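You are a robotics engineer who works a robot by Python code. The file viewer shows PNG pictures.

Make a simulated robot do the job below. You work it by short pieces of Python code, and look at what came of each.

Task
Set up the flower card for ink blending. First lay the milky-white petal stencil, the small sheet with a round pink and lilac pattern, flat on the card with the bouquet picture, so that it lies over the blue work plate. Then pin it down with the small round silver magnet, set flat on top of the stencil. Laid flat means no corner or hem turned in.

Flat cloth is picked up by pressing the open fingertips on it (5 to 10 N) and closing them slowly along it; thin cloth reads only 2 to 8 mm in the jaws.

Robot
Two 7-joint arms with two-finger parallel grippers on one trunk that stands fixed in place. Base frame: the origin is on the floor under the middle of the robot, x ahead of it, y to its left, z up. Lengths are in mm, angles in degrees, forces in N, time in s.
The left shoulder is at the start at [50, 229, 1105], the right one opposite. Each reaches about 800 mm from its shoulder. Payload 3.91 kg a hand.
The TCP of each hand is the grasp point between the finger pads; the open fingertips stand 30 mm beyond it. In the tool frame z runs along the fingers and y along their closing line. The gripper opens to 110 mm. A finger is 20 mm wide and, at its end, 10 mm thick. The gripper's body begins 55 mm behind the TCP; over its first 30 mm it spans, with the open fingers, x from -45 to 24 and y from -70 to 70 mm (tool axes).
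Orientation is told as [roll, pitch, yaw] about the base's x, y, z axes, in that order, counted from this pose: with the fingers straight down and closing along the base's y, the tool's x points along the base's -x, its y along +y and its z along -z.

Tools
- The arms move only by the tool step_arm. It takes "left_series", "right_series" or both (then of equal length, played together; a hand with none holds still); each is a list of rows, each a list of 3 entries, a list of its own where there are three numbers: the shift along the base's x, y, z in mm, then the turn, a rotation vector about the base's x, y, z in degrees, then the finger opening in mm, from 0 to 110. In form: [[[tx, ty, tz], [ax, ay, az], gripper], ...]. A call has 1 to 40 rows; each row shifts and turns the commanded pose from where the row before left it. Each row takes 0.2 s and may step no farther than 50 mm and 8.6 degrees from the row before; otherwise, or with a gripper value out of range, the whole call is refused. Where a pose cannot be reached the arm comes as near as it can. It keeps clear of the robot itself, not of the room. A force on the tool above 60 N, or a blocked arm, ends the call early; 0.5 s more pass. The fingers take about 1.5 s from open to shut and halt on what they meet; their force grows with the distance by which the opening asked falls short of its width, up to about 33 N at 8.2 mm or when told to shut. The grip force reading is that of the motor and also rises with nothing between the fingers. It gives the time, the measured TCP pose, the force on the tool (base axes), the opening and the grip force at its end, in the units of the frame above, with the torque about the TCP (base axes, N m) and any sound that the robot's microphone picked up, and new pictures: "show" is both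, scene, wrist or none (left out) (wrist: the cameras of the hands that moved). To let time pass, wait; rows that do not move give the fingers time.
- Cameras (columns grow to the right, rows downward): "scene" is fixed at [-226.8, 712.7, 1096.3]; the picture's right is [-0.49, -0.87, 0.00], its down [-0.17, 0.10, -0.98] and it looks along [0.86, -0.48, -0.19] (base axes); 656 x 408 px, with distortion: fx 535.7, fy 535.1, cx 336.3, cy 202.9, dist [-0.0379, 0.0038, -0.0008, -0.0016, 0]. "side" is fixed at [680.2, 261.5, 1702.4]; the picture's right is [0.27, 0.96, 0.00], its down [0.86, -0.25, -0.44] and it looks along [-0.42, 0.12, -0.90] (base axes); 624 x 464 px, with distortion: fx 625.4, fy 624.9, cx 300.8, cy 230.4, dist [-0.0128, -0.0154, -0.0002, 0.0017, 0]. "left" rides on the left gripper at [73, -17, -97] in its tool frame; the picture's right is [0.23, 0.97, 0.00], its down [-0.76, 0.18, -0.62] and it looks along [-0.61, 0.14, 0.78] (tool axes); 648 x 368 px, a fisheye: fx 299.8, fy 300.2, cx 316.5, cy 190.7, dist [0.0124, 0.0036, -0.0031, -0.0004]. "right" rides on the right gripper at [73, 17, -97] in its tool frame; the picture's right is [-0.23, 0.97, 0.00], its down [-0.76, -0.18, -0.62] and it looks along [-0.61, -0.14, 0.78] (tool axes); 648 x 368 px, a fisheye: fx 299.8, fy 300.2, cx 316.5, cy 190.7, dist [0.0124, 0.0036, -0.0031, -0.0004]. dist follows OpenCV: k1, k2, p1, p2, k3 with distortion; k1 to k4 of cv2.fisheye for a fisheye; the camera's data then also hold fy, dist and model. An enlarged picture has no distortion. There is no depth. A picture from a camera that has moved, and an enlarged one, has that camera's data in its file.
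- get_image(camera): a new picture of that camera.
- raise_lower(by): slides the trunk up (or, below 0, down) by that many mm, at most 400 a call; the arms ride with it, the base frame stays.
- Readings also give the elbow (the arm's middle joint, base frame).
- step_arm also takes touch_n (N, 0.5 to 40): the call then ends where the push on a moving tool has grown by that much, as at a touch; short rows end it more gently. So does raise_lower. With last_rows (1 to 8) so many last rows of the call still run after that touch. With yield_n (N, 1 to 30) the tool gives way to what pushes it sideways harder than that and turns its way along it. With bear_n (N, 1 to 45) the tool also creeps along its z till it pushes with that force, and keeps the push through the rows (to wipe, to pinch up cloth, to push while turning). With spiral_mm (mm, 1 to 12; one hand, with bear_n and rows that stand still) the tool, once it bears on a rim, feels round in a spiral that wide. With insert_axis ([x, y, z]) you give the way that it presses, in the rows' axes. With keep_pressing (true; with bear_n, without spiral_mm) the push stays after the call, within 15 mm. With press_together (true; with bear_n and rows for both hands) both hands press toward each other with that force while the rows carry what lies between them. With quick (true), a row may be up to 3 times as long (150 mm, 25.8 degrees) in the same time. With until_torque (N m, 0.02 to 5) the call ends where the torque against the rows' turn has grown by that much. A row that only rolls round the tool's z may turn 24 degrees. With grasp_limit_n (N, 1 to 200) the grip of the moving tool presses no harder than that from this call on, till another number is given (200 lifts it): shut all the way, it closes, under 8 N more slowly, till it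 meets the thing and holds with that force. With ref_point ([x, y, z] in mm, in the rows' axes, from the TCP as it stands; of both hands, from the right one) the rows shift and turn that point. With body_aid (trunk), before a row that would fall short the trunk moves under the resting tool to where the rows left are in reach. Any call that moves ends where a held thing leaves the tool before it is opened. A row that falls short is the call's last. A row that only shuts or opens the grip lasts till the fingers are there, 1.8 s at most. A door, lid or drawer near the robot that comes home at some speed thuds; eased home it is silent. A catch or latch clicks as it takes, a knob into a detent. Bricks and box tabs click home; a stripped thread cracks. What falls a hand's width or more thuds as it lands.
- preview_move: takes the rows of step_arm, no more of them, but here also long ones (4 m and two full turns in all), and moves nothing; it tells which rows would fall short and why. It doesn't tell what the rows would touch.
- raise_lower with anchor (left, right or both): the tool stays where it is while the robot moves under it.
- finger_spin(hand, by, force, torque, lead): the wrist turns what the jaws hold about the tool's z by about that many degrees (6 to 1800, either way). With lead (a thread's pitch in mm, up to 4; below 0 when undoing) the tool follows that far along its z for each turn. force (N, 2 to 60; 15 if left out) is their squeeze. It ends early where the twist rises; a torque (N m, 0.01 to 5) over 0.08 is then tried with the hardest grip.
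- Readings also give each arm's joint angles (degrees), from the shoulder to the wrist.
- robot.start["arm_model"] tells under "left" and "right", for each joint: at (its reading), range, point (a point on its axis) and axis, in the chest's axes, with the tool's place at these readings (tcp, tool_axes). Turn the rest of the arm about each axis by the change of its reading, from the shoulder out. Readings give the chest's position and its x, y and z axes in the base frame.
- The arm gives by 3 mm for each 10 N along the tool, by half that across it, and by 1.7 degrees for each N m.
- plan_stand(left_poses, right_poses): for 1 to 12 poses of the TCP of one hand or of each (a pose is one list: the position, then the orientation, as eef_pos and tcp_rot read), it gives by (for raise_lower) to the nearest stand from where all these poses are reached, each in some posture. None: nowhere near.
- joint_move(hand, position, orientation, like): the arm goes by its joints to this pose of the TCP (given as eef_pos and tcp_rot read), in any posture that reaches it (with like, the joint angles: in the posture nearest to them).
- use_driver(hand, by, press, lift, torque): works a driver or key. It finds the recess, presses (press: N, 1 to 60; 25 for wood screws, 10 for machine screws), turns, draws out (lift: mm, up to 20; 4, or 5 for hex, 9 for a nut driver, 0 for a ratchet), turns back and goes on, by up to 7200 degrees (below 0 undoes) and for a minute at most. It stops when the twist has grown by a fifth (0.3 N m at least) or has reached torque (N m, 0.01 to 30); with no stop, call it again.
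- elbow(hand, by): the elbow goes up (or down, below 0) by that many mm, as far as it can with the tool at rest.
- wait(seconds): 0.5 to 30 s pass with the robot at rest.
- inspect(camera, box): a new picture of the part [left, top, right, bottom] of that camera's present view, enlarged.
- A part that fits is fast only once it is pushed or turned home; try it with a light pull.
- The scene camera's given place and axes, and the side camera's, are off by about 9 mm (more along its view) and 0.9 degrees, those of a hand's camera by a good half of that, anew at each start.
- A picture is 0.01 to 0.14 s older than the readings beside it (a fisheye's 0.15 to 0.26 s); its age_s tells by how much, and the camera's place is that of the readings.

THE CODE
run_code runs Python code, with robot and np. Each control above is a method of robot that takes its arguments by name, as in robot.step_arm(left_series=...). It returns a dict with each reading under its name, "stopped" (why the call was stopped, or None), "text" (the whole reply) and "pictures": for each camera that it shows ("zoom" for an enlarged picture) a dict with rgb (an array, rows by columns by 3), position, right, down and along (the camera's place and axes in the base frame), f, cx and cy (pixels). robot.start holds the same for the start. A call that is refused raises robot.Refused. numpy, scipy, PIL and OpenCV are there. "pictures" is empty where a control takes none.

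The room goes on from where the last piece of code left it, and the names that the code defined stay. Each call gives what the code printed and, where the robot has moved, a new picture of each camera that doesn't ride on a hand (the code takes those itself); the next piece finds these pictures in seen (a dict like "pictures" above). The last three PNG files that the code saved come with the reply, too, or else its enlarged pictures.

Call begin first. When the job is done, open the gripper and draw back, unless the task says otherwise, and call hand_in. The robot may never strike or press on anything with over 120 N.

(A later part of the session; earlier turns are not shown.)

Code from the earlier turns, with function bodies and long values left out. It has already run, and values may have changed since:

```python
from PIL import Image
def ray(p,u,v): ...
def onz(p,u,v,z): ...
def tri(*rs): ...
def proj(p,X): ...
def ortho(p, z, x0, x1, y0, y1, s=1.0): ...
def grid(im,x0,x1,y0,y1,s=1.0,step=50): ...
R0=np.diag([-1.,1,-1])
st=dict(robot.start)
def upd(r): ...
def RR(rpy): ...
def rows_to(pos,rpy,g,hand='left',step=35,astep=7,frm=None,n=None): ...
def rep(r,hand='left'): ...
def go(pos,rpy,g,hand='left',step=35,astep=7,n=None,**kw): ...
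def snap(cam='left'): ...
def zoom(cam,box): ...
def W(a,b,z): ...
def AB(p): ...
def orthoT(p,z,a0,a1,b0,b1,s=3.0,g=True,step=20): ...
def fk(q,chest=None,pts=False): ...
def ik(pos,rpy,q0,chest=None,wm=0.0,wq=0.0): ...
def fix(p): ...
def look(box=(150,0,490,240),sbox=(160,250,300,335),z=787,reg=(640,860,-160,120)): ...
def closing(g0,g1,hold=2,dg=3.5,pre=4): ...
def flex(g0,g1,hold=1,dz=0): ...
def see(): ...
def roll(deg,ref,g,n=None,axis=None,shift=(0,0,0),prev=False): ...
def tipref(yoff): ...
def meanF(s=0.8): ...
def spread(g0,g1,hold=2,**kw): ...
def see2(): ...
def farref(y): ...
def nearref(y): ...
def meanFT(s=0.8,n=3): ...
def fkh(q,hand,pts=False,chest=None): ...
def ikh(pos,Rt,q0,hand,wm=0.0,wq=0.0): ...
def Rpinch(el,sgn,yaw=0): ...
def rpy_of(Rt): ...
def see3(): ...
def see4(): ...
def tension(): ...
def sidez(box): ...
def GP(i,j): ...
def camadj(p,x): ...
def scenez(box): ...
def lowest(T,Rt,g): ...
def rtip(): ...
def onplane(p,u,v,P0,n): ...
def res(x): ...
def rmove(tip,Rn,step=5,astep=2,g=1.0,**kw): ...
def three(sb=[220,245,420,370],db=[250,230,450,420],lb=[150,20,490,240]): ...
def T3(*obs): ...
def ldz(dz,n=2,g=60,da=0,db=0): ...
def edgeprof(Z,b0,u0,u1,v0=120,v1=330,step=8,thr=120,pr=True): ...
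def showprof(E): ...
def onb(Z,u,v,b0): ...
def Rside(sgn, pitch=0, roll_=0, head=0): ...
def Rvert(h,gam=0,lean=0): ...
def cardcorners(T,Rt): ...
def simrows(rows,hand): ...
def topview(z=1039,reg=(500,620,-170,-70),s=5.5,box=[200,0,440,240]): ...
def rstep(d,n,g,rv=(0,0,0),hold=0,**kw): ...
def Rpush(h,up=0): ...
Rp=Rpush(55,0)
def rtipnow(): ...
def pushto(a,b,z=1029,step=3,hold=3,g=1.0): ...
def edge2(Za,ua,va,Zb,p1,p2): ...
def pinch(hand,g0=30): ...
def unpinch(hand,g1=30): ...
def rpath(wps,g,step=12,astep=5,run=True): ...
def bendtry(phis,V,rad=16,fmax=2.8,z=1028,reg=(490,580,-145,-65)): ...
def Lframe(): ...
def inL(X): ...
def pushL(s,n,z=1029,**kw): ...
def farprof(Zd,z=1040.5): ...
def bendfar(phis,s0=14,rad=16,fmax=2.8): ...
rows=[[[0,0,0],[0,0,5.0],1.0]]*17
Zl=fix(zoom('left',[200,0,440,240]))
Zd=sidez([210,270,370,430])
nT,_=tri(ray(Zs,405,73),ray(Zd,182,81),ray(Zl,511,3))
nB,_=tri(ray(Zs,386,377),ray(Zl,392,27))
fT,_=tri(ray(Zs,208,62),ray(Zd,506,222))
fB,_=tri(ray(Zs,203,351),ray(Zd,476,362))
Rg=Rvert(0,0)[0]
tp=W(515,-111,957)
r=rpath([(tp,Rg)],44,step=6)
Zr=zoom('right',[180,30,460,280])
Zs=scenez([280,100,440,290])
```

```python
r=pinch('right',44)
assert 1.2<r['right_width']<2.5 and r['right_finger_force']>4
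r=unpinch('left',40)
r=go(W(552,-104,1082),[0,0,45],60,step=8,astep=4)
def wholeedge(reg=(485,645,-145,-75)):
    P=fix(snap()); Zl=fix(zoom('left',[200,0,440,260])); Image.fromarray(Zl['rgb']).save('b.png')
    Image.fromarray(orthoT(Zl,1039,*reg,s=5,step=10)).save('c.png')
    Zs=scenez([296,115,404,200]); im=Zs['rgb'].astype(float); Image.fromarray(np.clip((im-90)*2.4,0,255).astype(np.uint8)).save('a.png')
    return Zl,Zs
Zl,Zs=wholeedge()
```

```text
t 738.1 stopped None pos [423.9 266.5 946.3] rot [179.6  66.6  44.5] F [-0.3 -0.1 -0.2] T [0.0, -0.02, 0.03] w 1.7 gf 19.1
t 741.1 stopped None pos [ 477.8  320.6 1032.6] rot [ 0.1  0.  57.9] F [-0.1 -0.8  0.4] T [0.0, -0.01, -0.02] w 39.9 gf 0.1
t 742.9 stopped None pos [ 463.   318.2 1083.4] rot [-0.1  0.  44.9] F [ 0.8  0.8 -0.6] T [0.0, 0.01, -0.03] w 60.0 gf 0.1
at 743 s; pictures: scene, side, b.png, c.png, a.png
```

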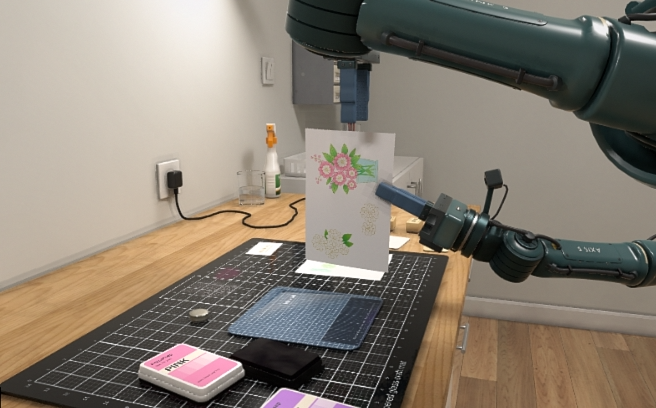

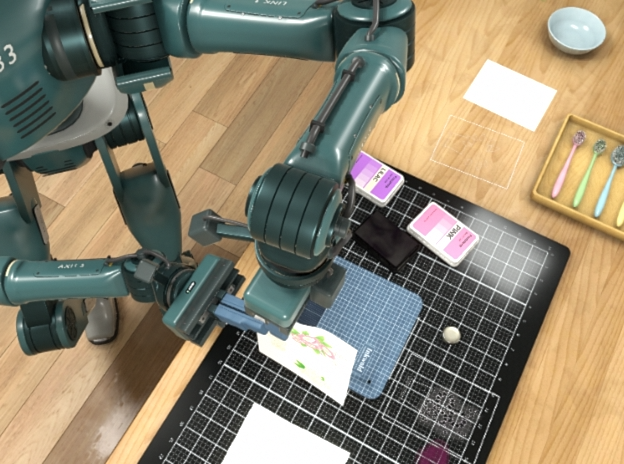

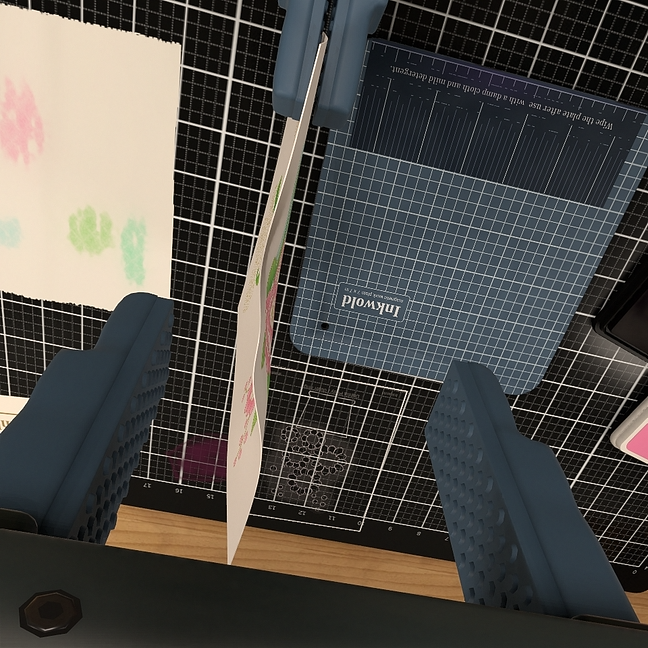

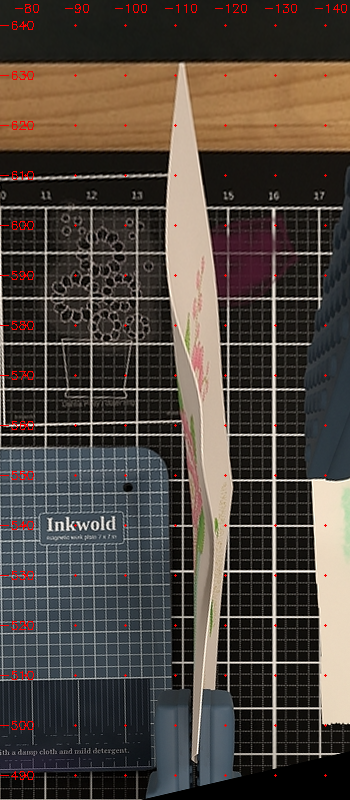

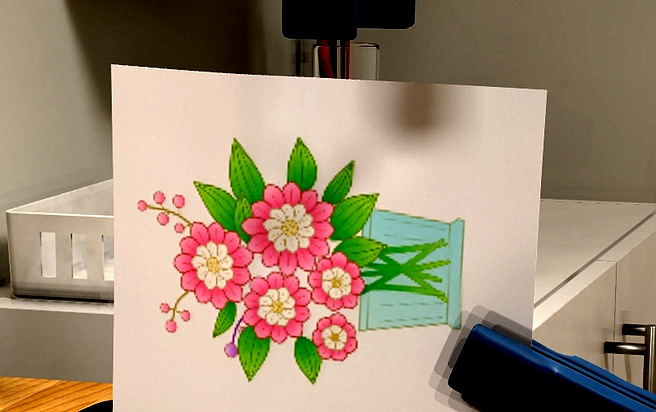

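```python
def lsettle(tgt,g,tol=1.2):
    for i in range(2):
        d=np.array(tgt)-np.array(st['left_eef_pos'])
        if np.linalg.norm(d)<tol: break
        upd(robot.step_arm(left_series=[[list(map(float,d)),[0,0,0],g]]+[[[0,0,0],[0,0,0],g]]*3))
    print(AB(st['left_eef_pos']))
r=go(W(577,-111.5,1082),[0,0,55],30,step=8,astep=4)
r=go(W(577,-111.5,1037),[0,0,55],30,step=5)
lsettle(W(577,-111.5,1037),30)
r=pinch('left',30)
assert 1.2<r['left_width']<2.6 and r['left_finger_force']>4
r=unpinch('right',56)
Rq=RR(st['right_tcp_rot']).as_matrix()@R0
r=rstep(-45*Rq[:,2],8,56,hold=3)
print(AB(st['left_eef_pos']))
Zl,Zs=topview(z=1039,reg=(490,600,-150,-70),s=5.5)
```

```text
t 744.3 stopped None pos [ 486.6  328.4 1082. ] rot [ 0.1  0.2 55.6] F [-0.6  0.2 -0.2] T [0.02, -0.02, 0.01] w 42.0 gf 0.1
t 747.0 stopped None pos [ 486.   328.3 1036.5] rot [ 0.  -0.2 54.5] F [ 0.3 -0.1  1.1] T [0.01, -0.03, 0.01] w 30.1 gf 0.1
[ 577.4 -111.5 1037.1]
t 752.0 stopped None pos [ 487.1  329.4 1037.2] rot [ 0.  -0.1 54.5] F [-0.9  0.3  1.6] T [-0.01, 0.0, 0.04] w 1.5 gf 7.1
t 755.4 stopped None pos [423.9 266.4 946.2] rot [179.7  66.8  44.6] F [0.6 0.2 0.7] T [0.0, -0.01, -0.04] w 56.2 gf 0.0
None tip [ 474.8 -111.5  939.3] RF [-0.1 -0.1 -0. ] LF [ 0.1 -0.  -0.1] Lw 1.5
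[ 577.4 -111.5 1037.2]
at 758 s; pictures: scene, side, b.png, c.png, a.png
```

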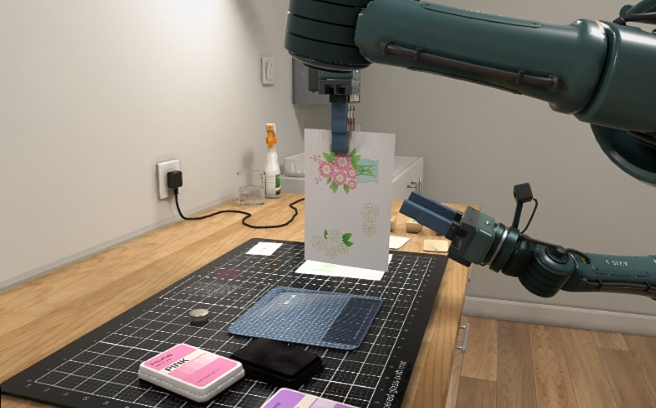

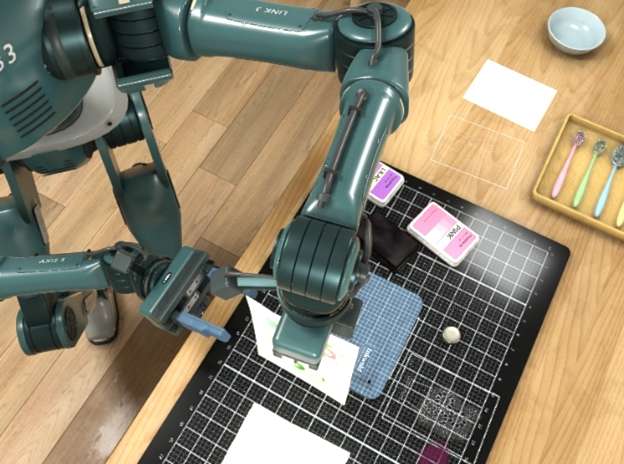

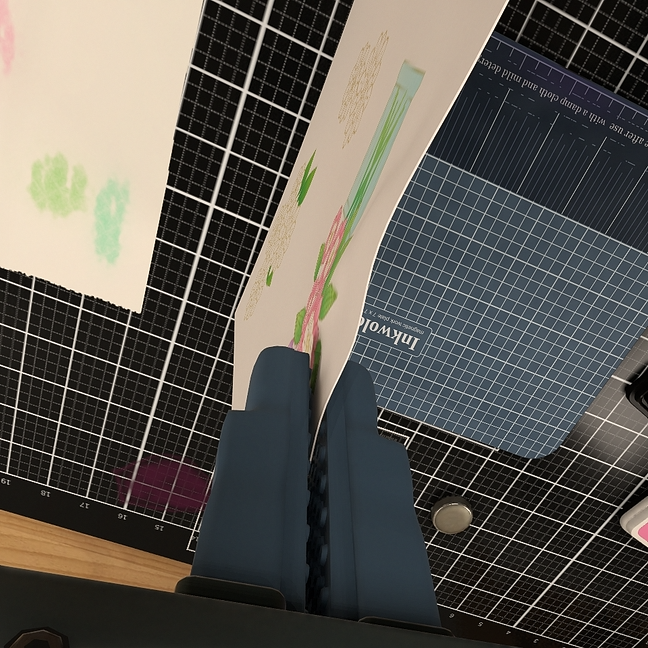

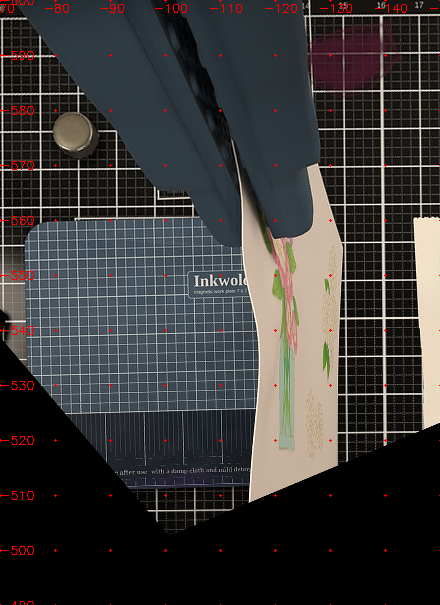

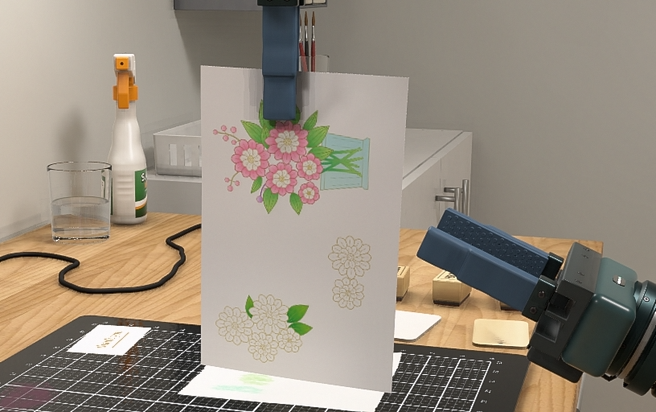

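```python
Rn_=Rpush(4,0)
r=rpath([(W(465,-143,985),Rpush(4,10)),(W(470,-144,1028),Rn_)],70); assert r and not r['stopped']
print(robot.preview_move(right_series=rows_to(W(553,-140,1028)-30*Rn_[:,2],rpy_of(Rn_),70,'right',step=8))['text'])
r=rpath([(W(553,-140,1028),Rn_)],70,step=7); assert r and not r['stopped']
Zl,Zs=topview(z=1039,reg=(490,600,-170,-80),s=5.5)
```

```text
None [ 469.4 -142.4 1029. ] [51.2, 0.7, -72.6, 109.3, -12.3, -50.2, -123.0] Lw 1.5
every row is in reach
None [ 553.5 -140.5 1027.5] [55.7, -9.5, -70.7, 87.5, -12.1, -39.4, -121.5] Lw 1.5
at 763 s; pictures: scene, side, b.png, c.png, a.png
```

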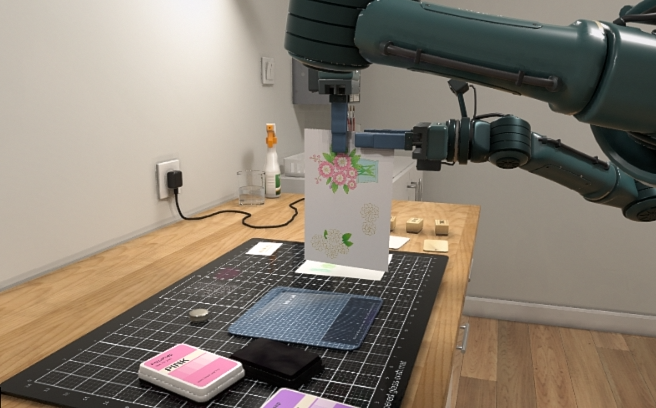

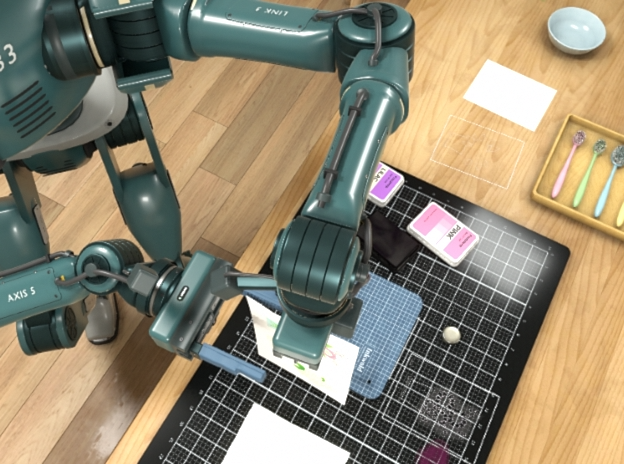

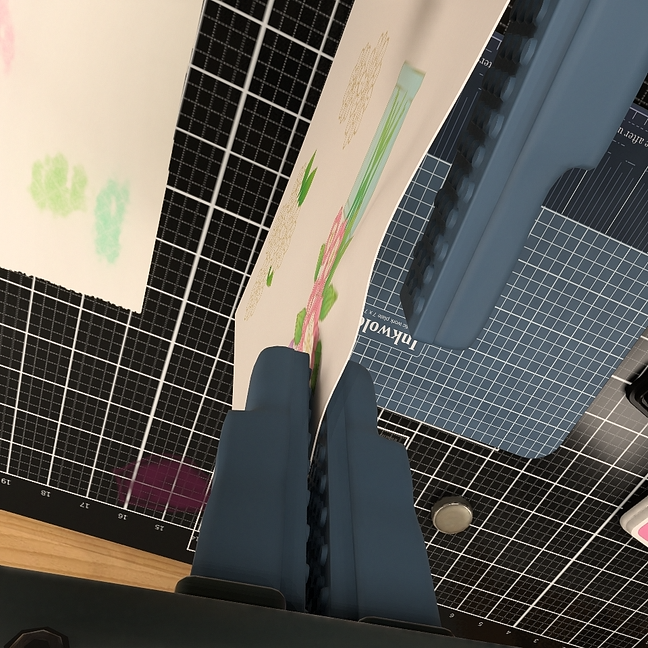

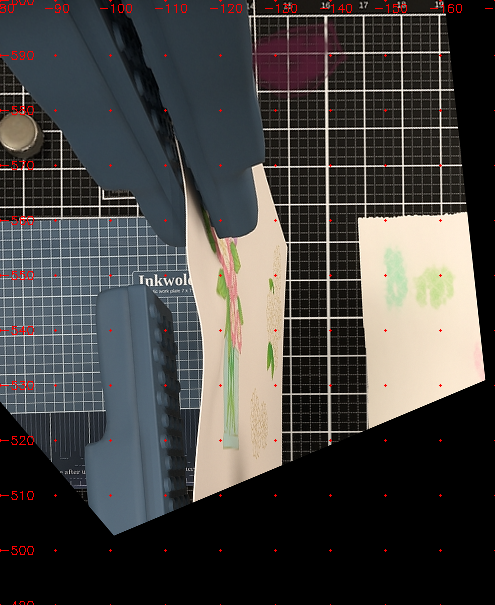

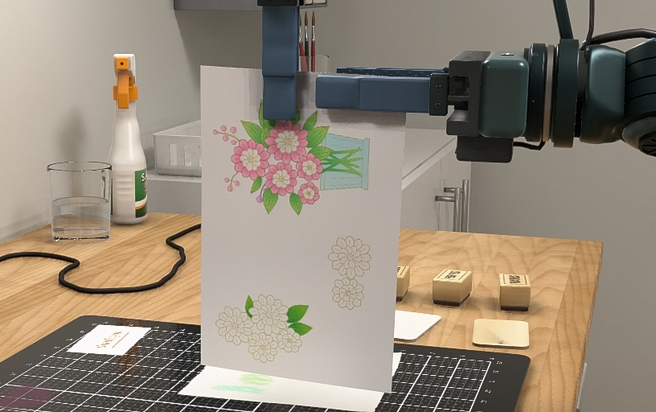

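```python
def bendnear(bs,a=555.5,fmax=2.8):
    for b in bs:
        r=pushto(a,b,1028,step=2.5,g=70)
        if r['stopped'] or np.linalg.norm(r['right_mean force'])>fmax: break
    Zl=fix(zoom('left',[200,0,440,240])); A=orthoT(Zl,1039,500,590,-160,-85,s=5,step=10); Zs=scenez([280,100,440,280])
    pushto(553,-139,1028,step=4,hold=5,g=70)
    Zl2=fix(zoom('left',[200,0,440,240])); B=orthoT(Zl2,1039,500,590,-160,-85,s=5,step=10); Zs2=scenez([280,100,440,280])
    Image.fromarray(np.hstack([A,B])).save('c.png'); Image.fromarray(Zs['rgb']).save('a.png'); Image.fromarray(Zs2['rgb']).save('b.png')
bendnear([-148,-153,-156.5])
```

```text
None tip [ 555.7 -148.5 1028.1] RF [ 0.2 -0.1 -0. ] LF [ 0.2  0.2 -0.2] Lw 1.5
None tip [ 554.3 -153.3 1026.7] RF [ 0.1  1.  -0.3] LF [ 0.6 -1.1  0.3] Lw 1.5
None tip [ 555.8 -156.6 1028.7] RF [-1.3  0.7 -0.9] LF [ 1.3 -1.1  1.3] Lw 1.5
None tip [ 553.5 -140.2 1028.7] RF [0.3 0.1 0. ] LF [-0.1  0.1  0.2] Lw 1.5
at 769 s; pictures: scene, side, c.png, a.png, b.png
```

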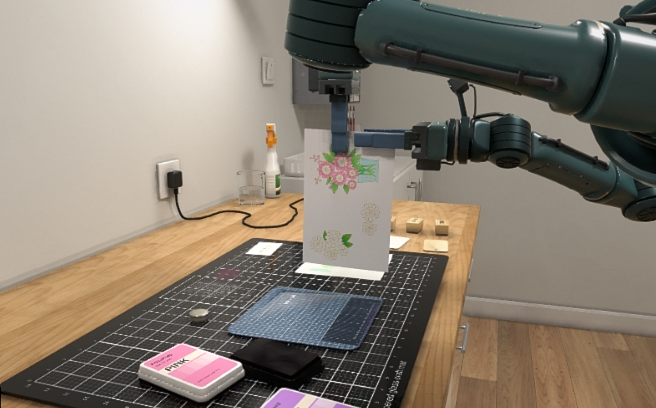

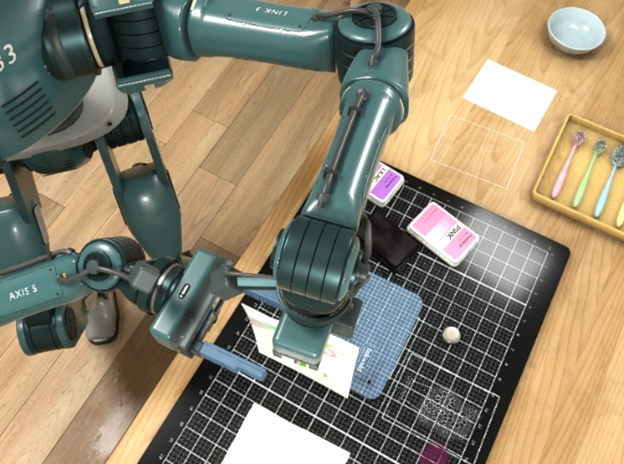

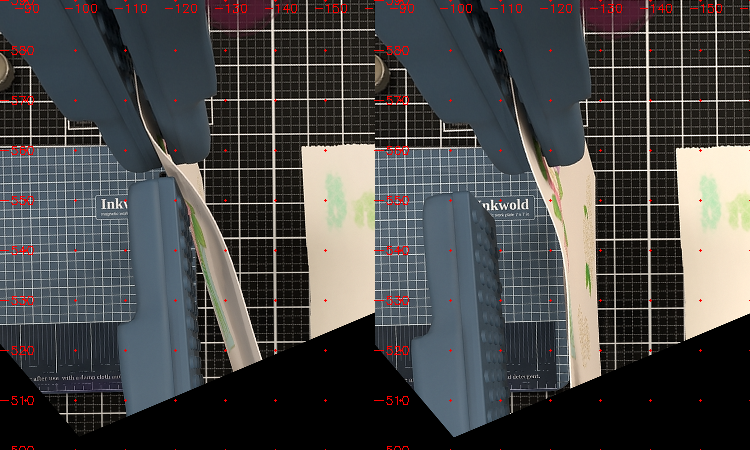

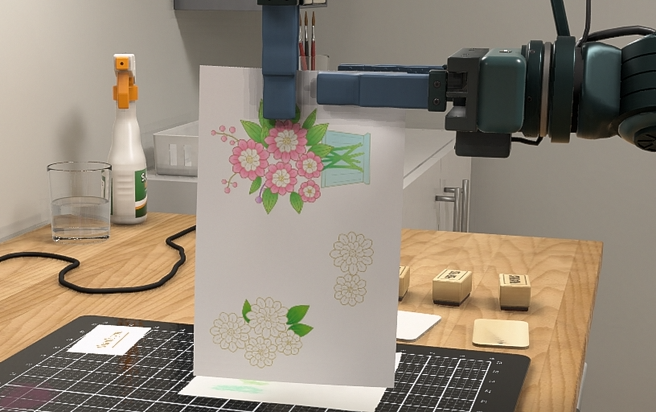

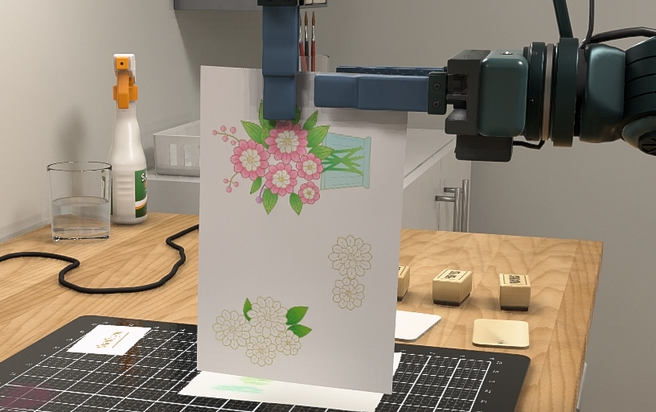

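```python
def bendnear2(bs,a=550,g=56,fmax=2.8,back=-118):
    for b in bs:
        r=pushto(a,b,1028,step=2.5,g=g)
        if r['stopped'] or np.linalg.norm(r['right_mean force'])>fmax: break
    Zl=fix(zoom('left',[200,0,440,240])); A=orthoT(Zl,1039,500,590,-145,-70,s=5,step=10); Zs=scenez([280,100,440,280])
    pushto(550,back,1028,step=4,hold=5,g=g)
    Zl2=fix(zoom('left',[200,0,440,240])); B=orthoT(Zl2,1039,500,590,-145,-70,s=5,step=10); Zs2=scenez([280,100,440,280])
    Image.fromarray(np.hstack([A,B])).save('c.png'); Image.fromarray(Zs['rgb']).save('a.png'); Image.fromarray(Zs2['rgb']).save('b.png')
pv=robot.preview_move(right_series=rows_to(W(550,-78,1028)-30*Rn_[:,2],rpy_of(Rn_),56,'right',step=8))['text']; print(pv)
if 'every' in pv:
    pushto(550,-120,1028,step=6,g=70,hold=0)
    pushto(550,-106,1028,step=4,g=56)
    bendnear2([-94,-86,-81.5],back=-112)
```

```text
every row is in reach
None tip [ 548.7 -120.1 1027.3]  Lw 1.5
None tip [ 551.3 -105.2 1027.7] RF [0.2 0.  0.1] LF [-0.2  0.   0.1] Lw 1.5
None tip [ 549.6  -94.9 1028.7] RF [-0.  -0.2  0.4] LF [ 0.  -0.1  0.2] Lw 1.5
None tip [ 549.5  -84.6 1029.1] RF [-0.8 -1.6  0.1] LF [0.8 1.3 0.3] Lw 1.7
None tip [ 550.5  -82.4 1028. ] RF [-0.5 -1.5  1.5] LF [ 0.3  1.6 -0.1] Lw 1.7
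None tip [ 550.4 -111.3 1025.7] RF [-0.   0.2  0.1] LF [-0.1 -0.   0.1] Lw 1.8
at 780 s; pictures: scene, side, c.png, a.png, b.png
```

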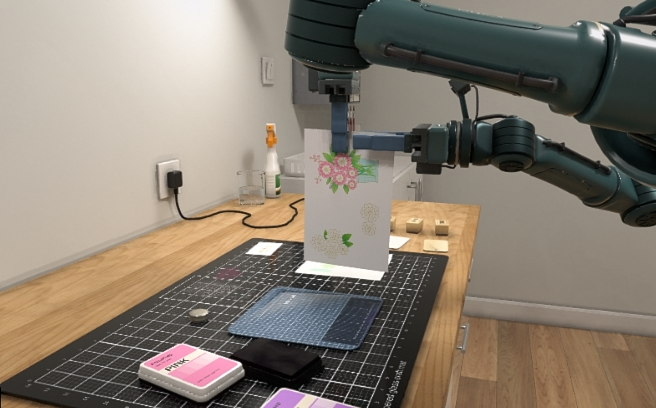

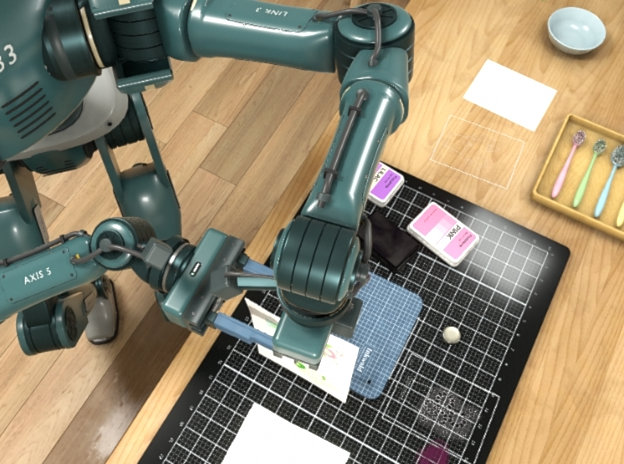

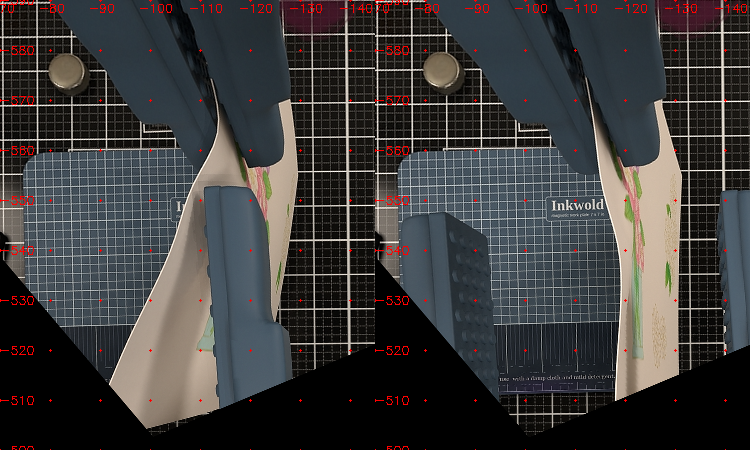

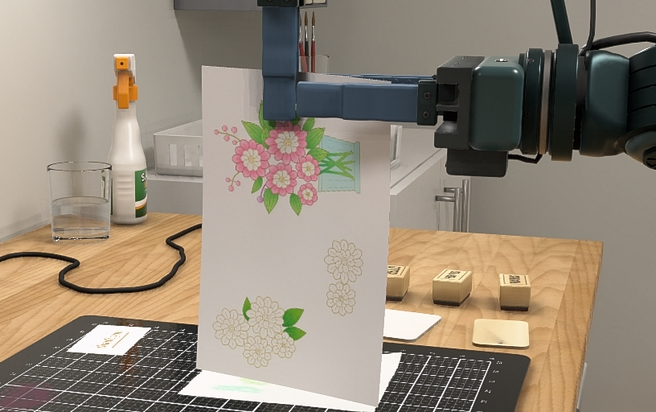

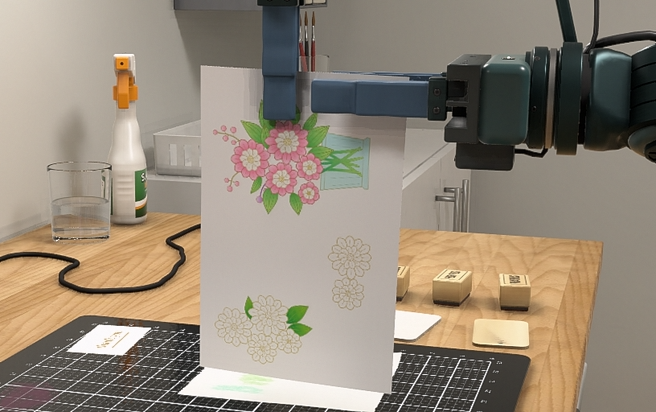

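```python
r=rpath([(W(470,-119,1028),Rn_)],56,step=8); assert r and not r['stopped']
r=rpath([(W(465,-175,1025),Rpush(20,0)),(W(500,-180,1029),Rp)],1.0,astep=4); assert r and not r['stopped']
rv=-27.2-st['left_tcp_rot'][2]
r=upd(robot.step_arm(left_series=[[[0,0,0],[0,0,rv/17],1.0]]*17+[[[0,0,0],[0,0,0],1.0]]*3)); rep(r); print(AB(r['left_eef_pos']))
Zd=sidez([220,280,360,420]); Image.fromarray(farprof(Zd)).save('c.png')
Zr=zoom('right',[180,0,460,240]); Image.fromarray(Zr['rgb']).save('b.png')
```

```text
None [ 469.6 -120.3 1028.8] [50.4, -3.1, -73.9, 108.6, -14.4, -53.5, -123.2] Lw 1.8
None [ 498.8 -179.3 1029.1] [90.7, 4.7, -106.1, 67.0, 24.2, 40.8, -112.3] Lw 1.8
t 790.0 stopped None pos [ 488.7  329.7 1038.6] rot [ -0.1  -0.1 -27.2] F [-0.4 -0.2 -0.6] T [-0.03, 0.0, 0.03] w 1.8 gf 6.8
[ 578.7 -112.4 1038.6]
at 790 s; pictures: scene, side, c.png, b.png
```

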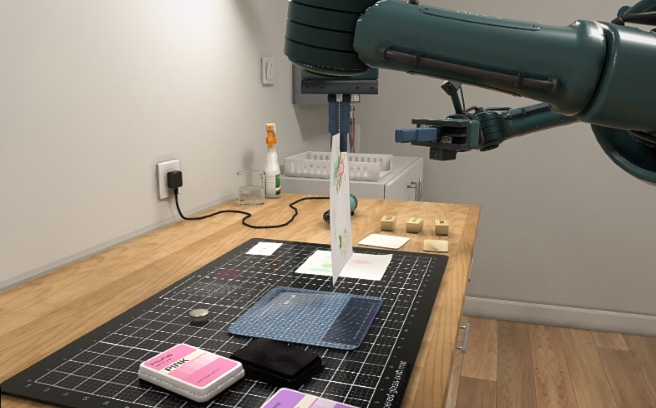

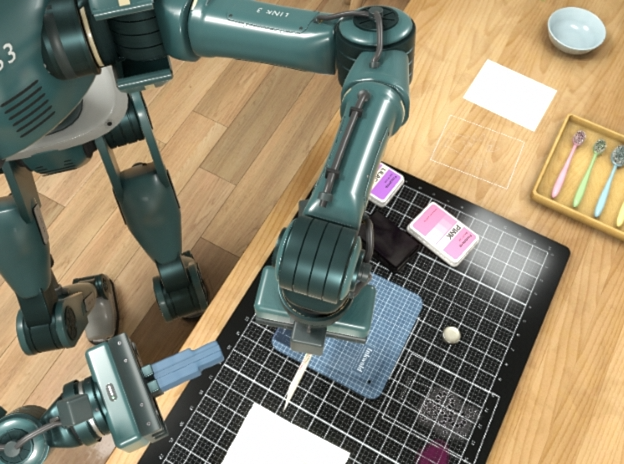

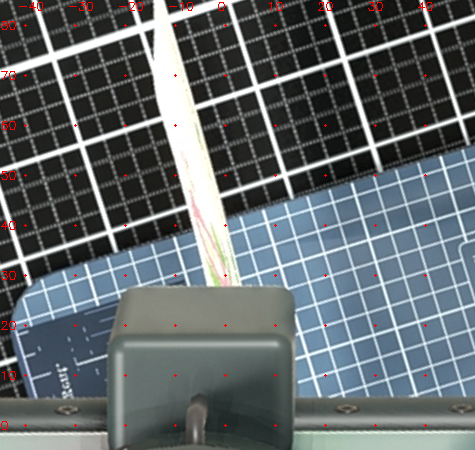

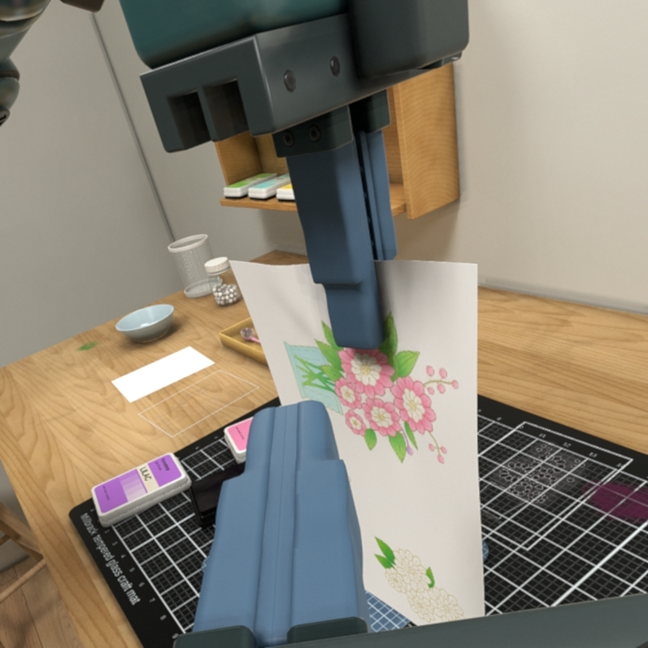

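```python
pv=robot.preview_move(right_series=rows_to(W(603,-142,1029)-30*Rp[:,2],rpy_of(Rp),1.0,'right',step=8))['text']; print(pv)
if 'every' in pv:
    pushL(38,-30,step=7); print(st['right_width'])
    bendfar([-40,-10,12,27],s0=14.5)
```

```text
right hand would fall short: row 13, 14 (row 13: joint 2 at its end (1 is at the shoulder); short by 7.0 mm and 0.0 degrees; no clear posture reaches the last pose from here; it does with the tool turned by [0.0, 0.0, -30.0] degrees about the base axes; with body_aid the robot looks for a place from which the rows are in reach)
at 790 s; pictures: scene, side
```

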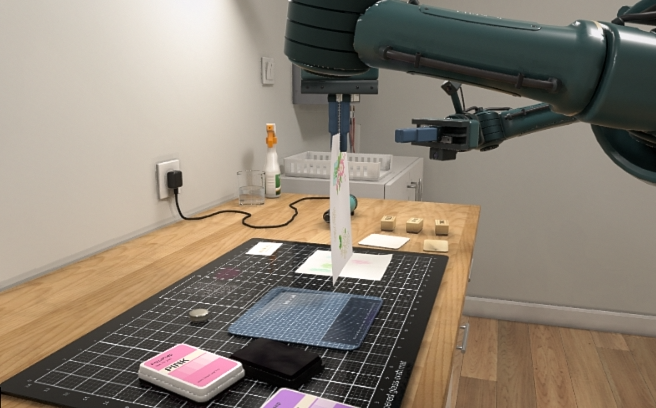

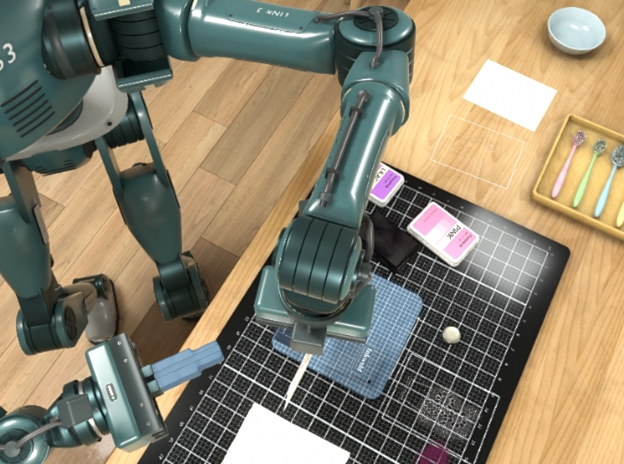

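```python
d=W(555,-126,1038)-np.array(st['left_eef_pos'])
r=upd(robot.step_arm(left_series=[[list(map(float,d/6)),[0,0,0],1.0]]*6+[[[0,0,0],[0,0,0],1.0]]*3)); rep(r)
TL,uf,un=Lframe(); X=TL+34*uf+18*un; X[2]=1029
pv=robot.preview_move(right_series=rows_to(X-30*Rp[:,2],rpy_of(Rp),1.0,'right',step=8))['text']; print(pv)
if 'every' in pv:
    pushL(38,-30,step=7); print(st['right_width'])
    bendfar([-40,-10,12,27],s0=14.5)
```

```text
t 791.9 stopped None pos [ 479.9  303.6 1037.8] rot [ -0.1  -0.1 -27.2] F [ 0.5 -0.3  0.1] T [-0.02, 0.02, -0.01] w 1.8 gf 6.3
every row is in reach
None tip [ 536.2 -169.6 1029. ] RF [0.1 0.3 0.3] LF [ 0.1  0.1 -0.1] Lw 1.8
0.0
None tip [ 563.  -158.2 1028.1] RF [-0.2 -0.   0.1] LF [0.8 0.2 0.2] Lw 1.7
None tip [ 569.6 -157.6 1029.1] RF [-0.4  0.1 -0.3] LF [ 0.8  0.2 -0. ] Lw 1.7
None tip [ 573.7 -157.4 1030.6] RF [-0.5 -0.1  0.1] LF [ 0.7 -0.1  0. ] Lw 1.8
None tip [ 578.4 -154.3 1027. ] RF [-1.1 -0.9  0.8] LF [ 0.9  0.6 -0.1] Lw 1.8
None tip [ 573.7 -158.  1030.3]  Lw 1.7
None tip [ 533.4 -174.1 1029.1] RF [-0.1  0.1 -0.1] LF [-0.1  0.2 -0.1] Lw 1.6
at 805 s; pictures: scene, side, c.png, a.png, b.png
```

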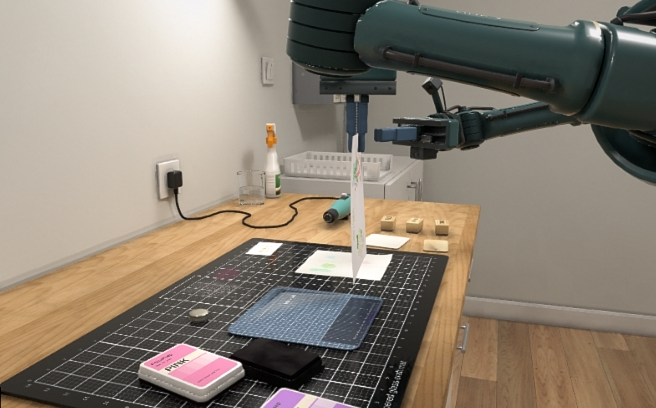

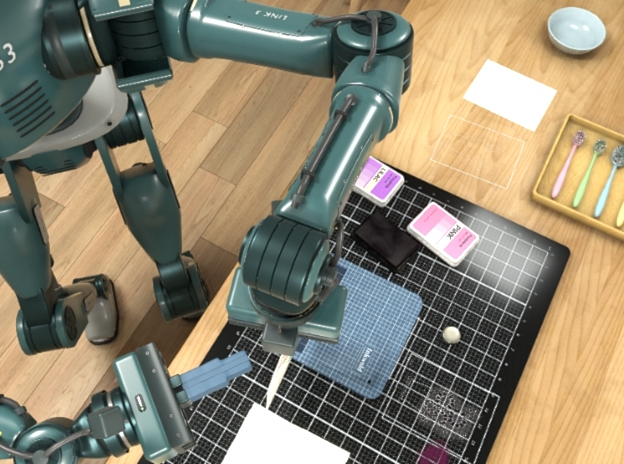

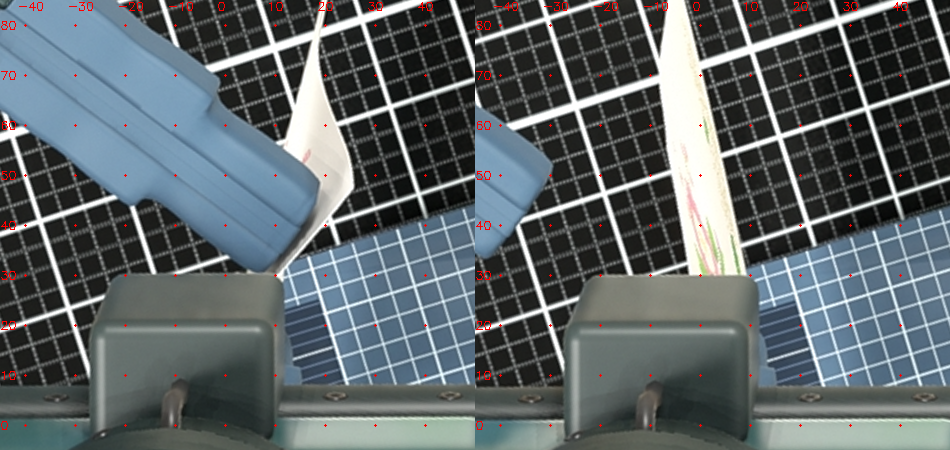

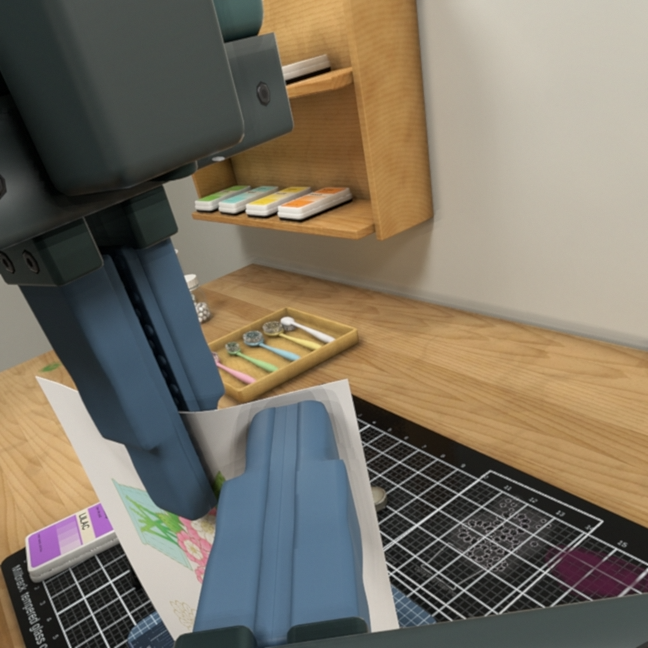

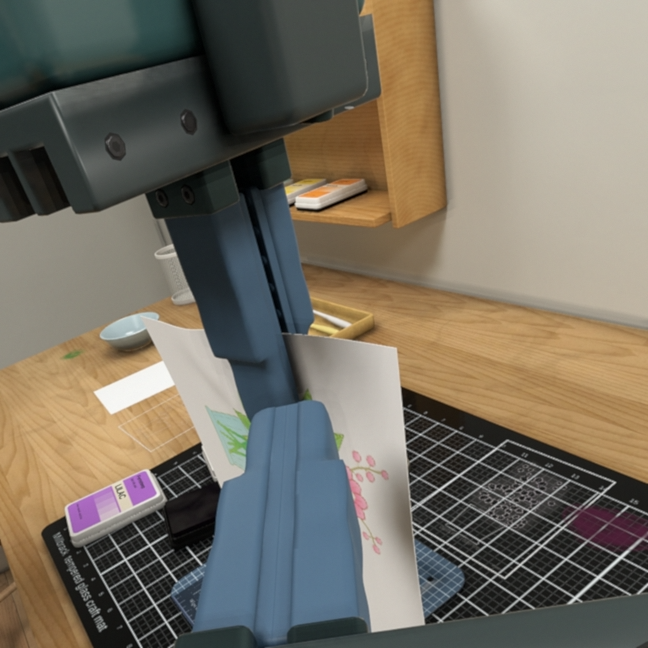

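```python
pushL(38,-12,step=6,hold=0)
bendfar([0,20,36],s0=14.5,rad=16.5)
```

```text
None tip [ 553.9 -163.8 1028.9]  Lw 1.6
None tip [ 571.5 -158.  1029.7] RF [-0.5 -0.1 -0.2] LF [ 0.7  0.4 -0.2] Lw 1.7
None tip [ 577.1 -155.8 1029.1] RF [-0.7 -0.2  0.3] LF [ 0.8  0.5 -0.1] Lw 2.0
None tip [ 579.6 -152.6 1028. ] RF [-0.8 -1.3  0.7] LF [ 0.6  1.1 -0.1] Lw 2.1
None tip [ 578.3 -155.7 1028.9]  Lw 2.0
None tip [ 572.7 -160.  1029.3]  Lw 1.8
None tip [ 533.  -173.5 1029.8] RF [ 0.  -0.2  0. ] LF [ 0.3 -0.3  0. ] Lw 1.7
at 815 s; pictures: scene, side, c.png, a.png, b.png
```

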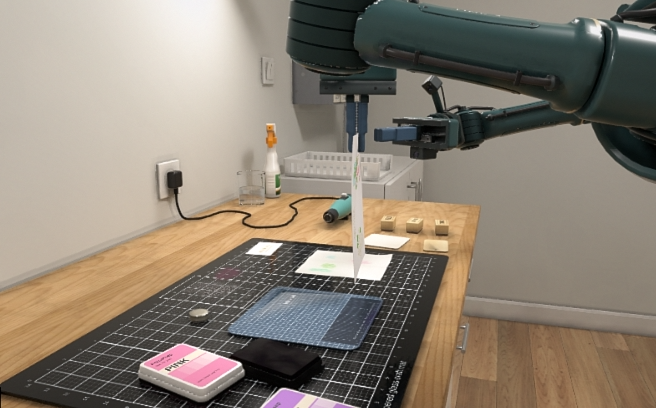

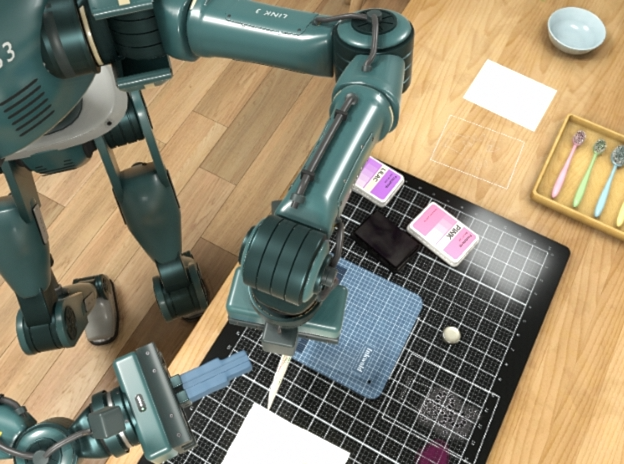

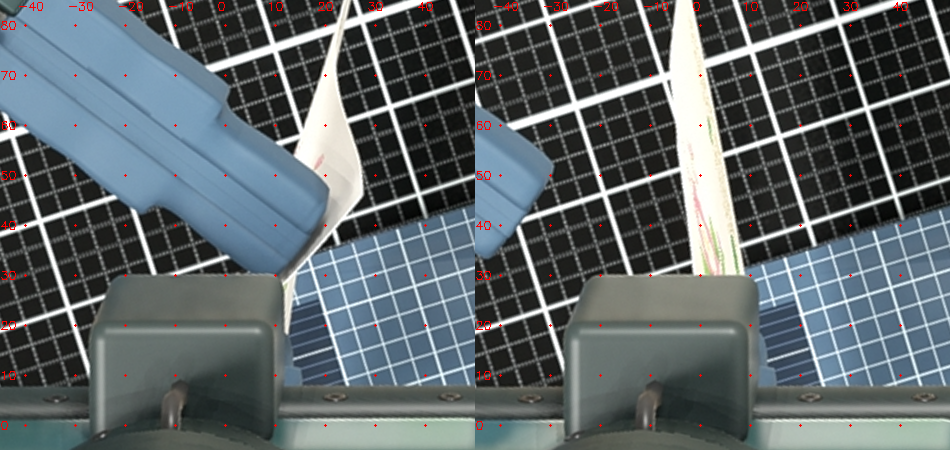

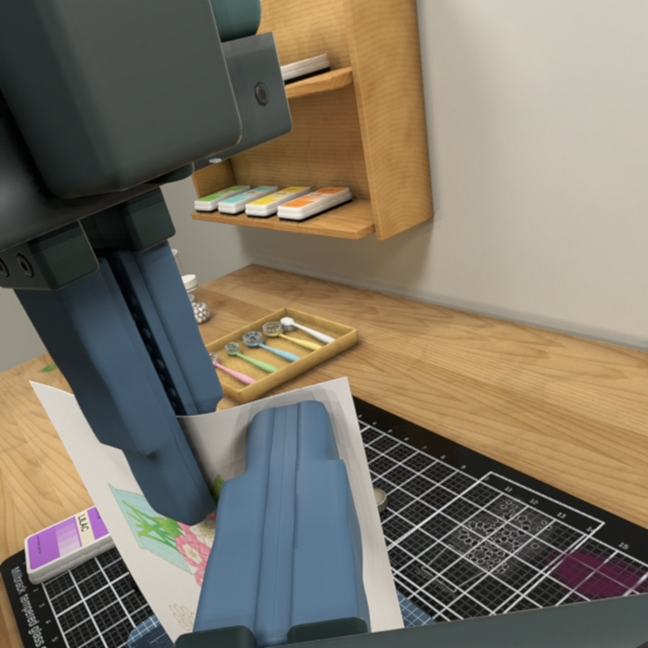

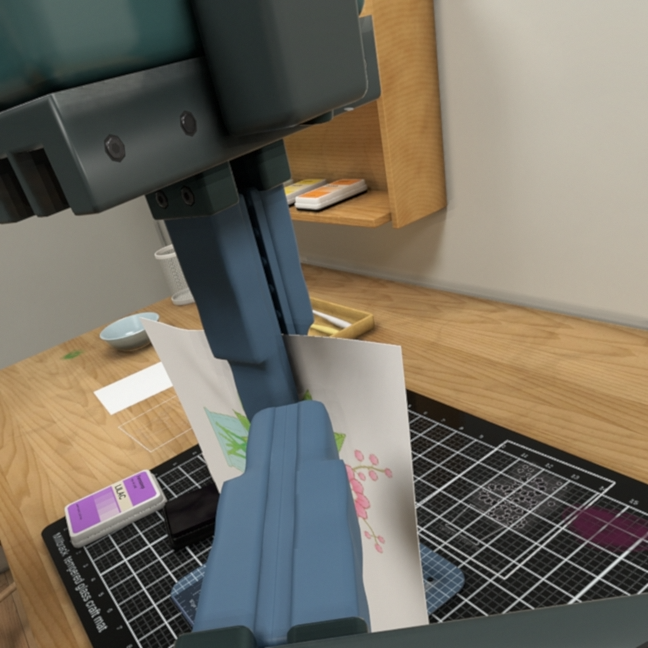

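```python
pushto(490,-205,1020,step=10,hold=0,g=30)
r=rpath([(W(440,-190,965),Rvert(15,0)[0])],44); assert r and not r['stopped']
rows=rows_to(W(577.4,-111.5,1037.2),[0,0,54.5],1.0,'left',step=5,astep=5)
r=upd(robot.step_arm(left_series=rows+[[[0,0,0],[0,0,0],1.0]]*3)); rep(r); print(AB(r['left_eef_pos']))
Rg=Rvert(0,0)[0]; tp=W(515,-112,957)
r=rpath([(tp-45*Rg[:,2],Rg)],44); assert r and not r['stopped']
Zr=zoom('right',[180,30,460,280]); Image.fromarray(Zr['rgb']).save('b.png')
Zs=scenez([280,100,440,290]); Image.fromarray(Zs['rgb']).save('a.png')
Zl=fix(zoom('left',[200,0,440,240])); Image.fromarray(orthoT(Zl,1039,490,600,-150,-70,s=5.5,step=10)).save('c.png')
```

```text
None tip [ 489.8 -204.7 1019.2]  Lw 1.7
None [ 441.5 -191.5  965.8] [21.5, 4.7, -53.1, 95.4, -3.9, 10.3, -154.3] Lw 1.7
t 823.4 stopped None pos [ 486.3  329.4 1036.6] rot [-0.1 -0.1 54.4] F [-0.2  0.7  0.1] T [0.0, -0.03, 0.01] w 1.7 gf 6.6
[ 576.8 -110.9 1036.6]
9 right hand would fall short: row 3, 4, 5, 6, 7, 8, 9 (row 3: the arm would meet the robot's body; short by 4.0 mm and 1.0 degrees; another posture of the arm reaches the last pose; with body_aid the robot looks for a place from which the rows are in reach)
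Traceback (most recent call last):
  File "code167", line 7, in <module>
    r=rpath([(tp-45*Rg[:,2],Rg)],44); assert r and not r['stopped']
                                             ^^^^^^^^^^^^^^^^^^^^^^
AssertionError
at 823 s; pictures: scene, side
```

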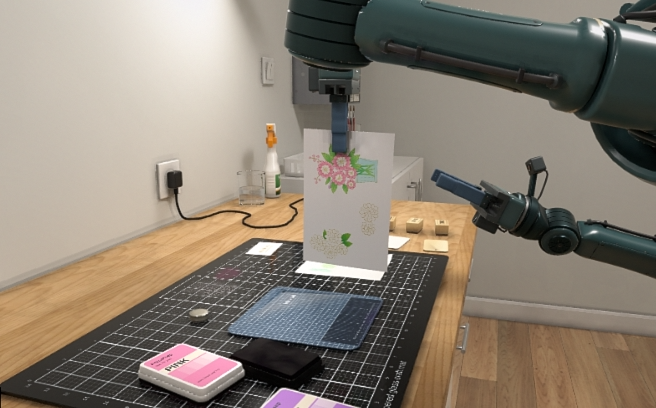

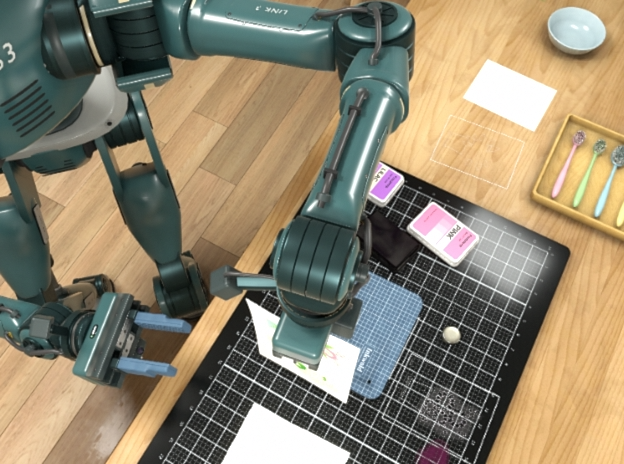

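```python
Rw=Rvert(15,0)[0]
r=rpath([(W(420,-280,1000),Rw)],44,step=15)
qref=np.array([35,15,-65,100,-135,-15,-15.])
q,e=ikh(np.array(st['right_eef_pos']),Rw,qref,'right',wq=0.05); print(q.round(0),e)
q0=np.array(st['right_joint angles'])
dev=[np.round(AB(fkh(q0+(q-q0)*t,'right')[0])) .tolist() for t in np.linspace(0,1,6)]; print(dev)
```

```text
None [ 419.9 -279.4 1001.4] [29.7, 17.2, -50.5, 100.3, 0.4, 10.2, -144.0] Lw 1.7
[  39.   23.  -62.  100. -129.  -15.   -7.] 0.018398418553730766
[[392.0, -286.0, 989.0], [400.0, -282.0, 968.0], [406.0, -290.0, 957.0], [407.0, -299.0, 960.0], [403.0, -300.0, 974.0], [393.0, -286.0, 989.0]]
at 825 s; pictures: scene, side
```

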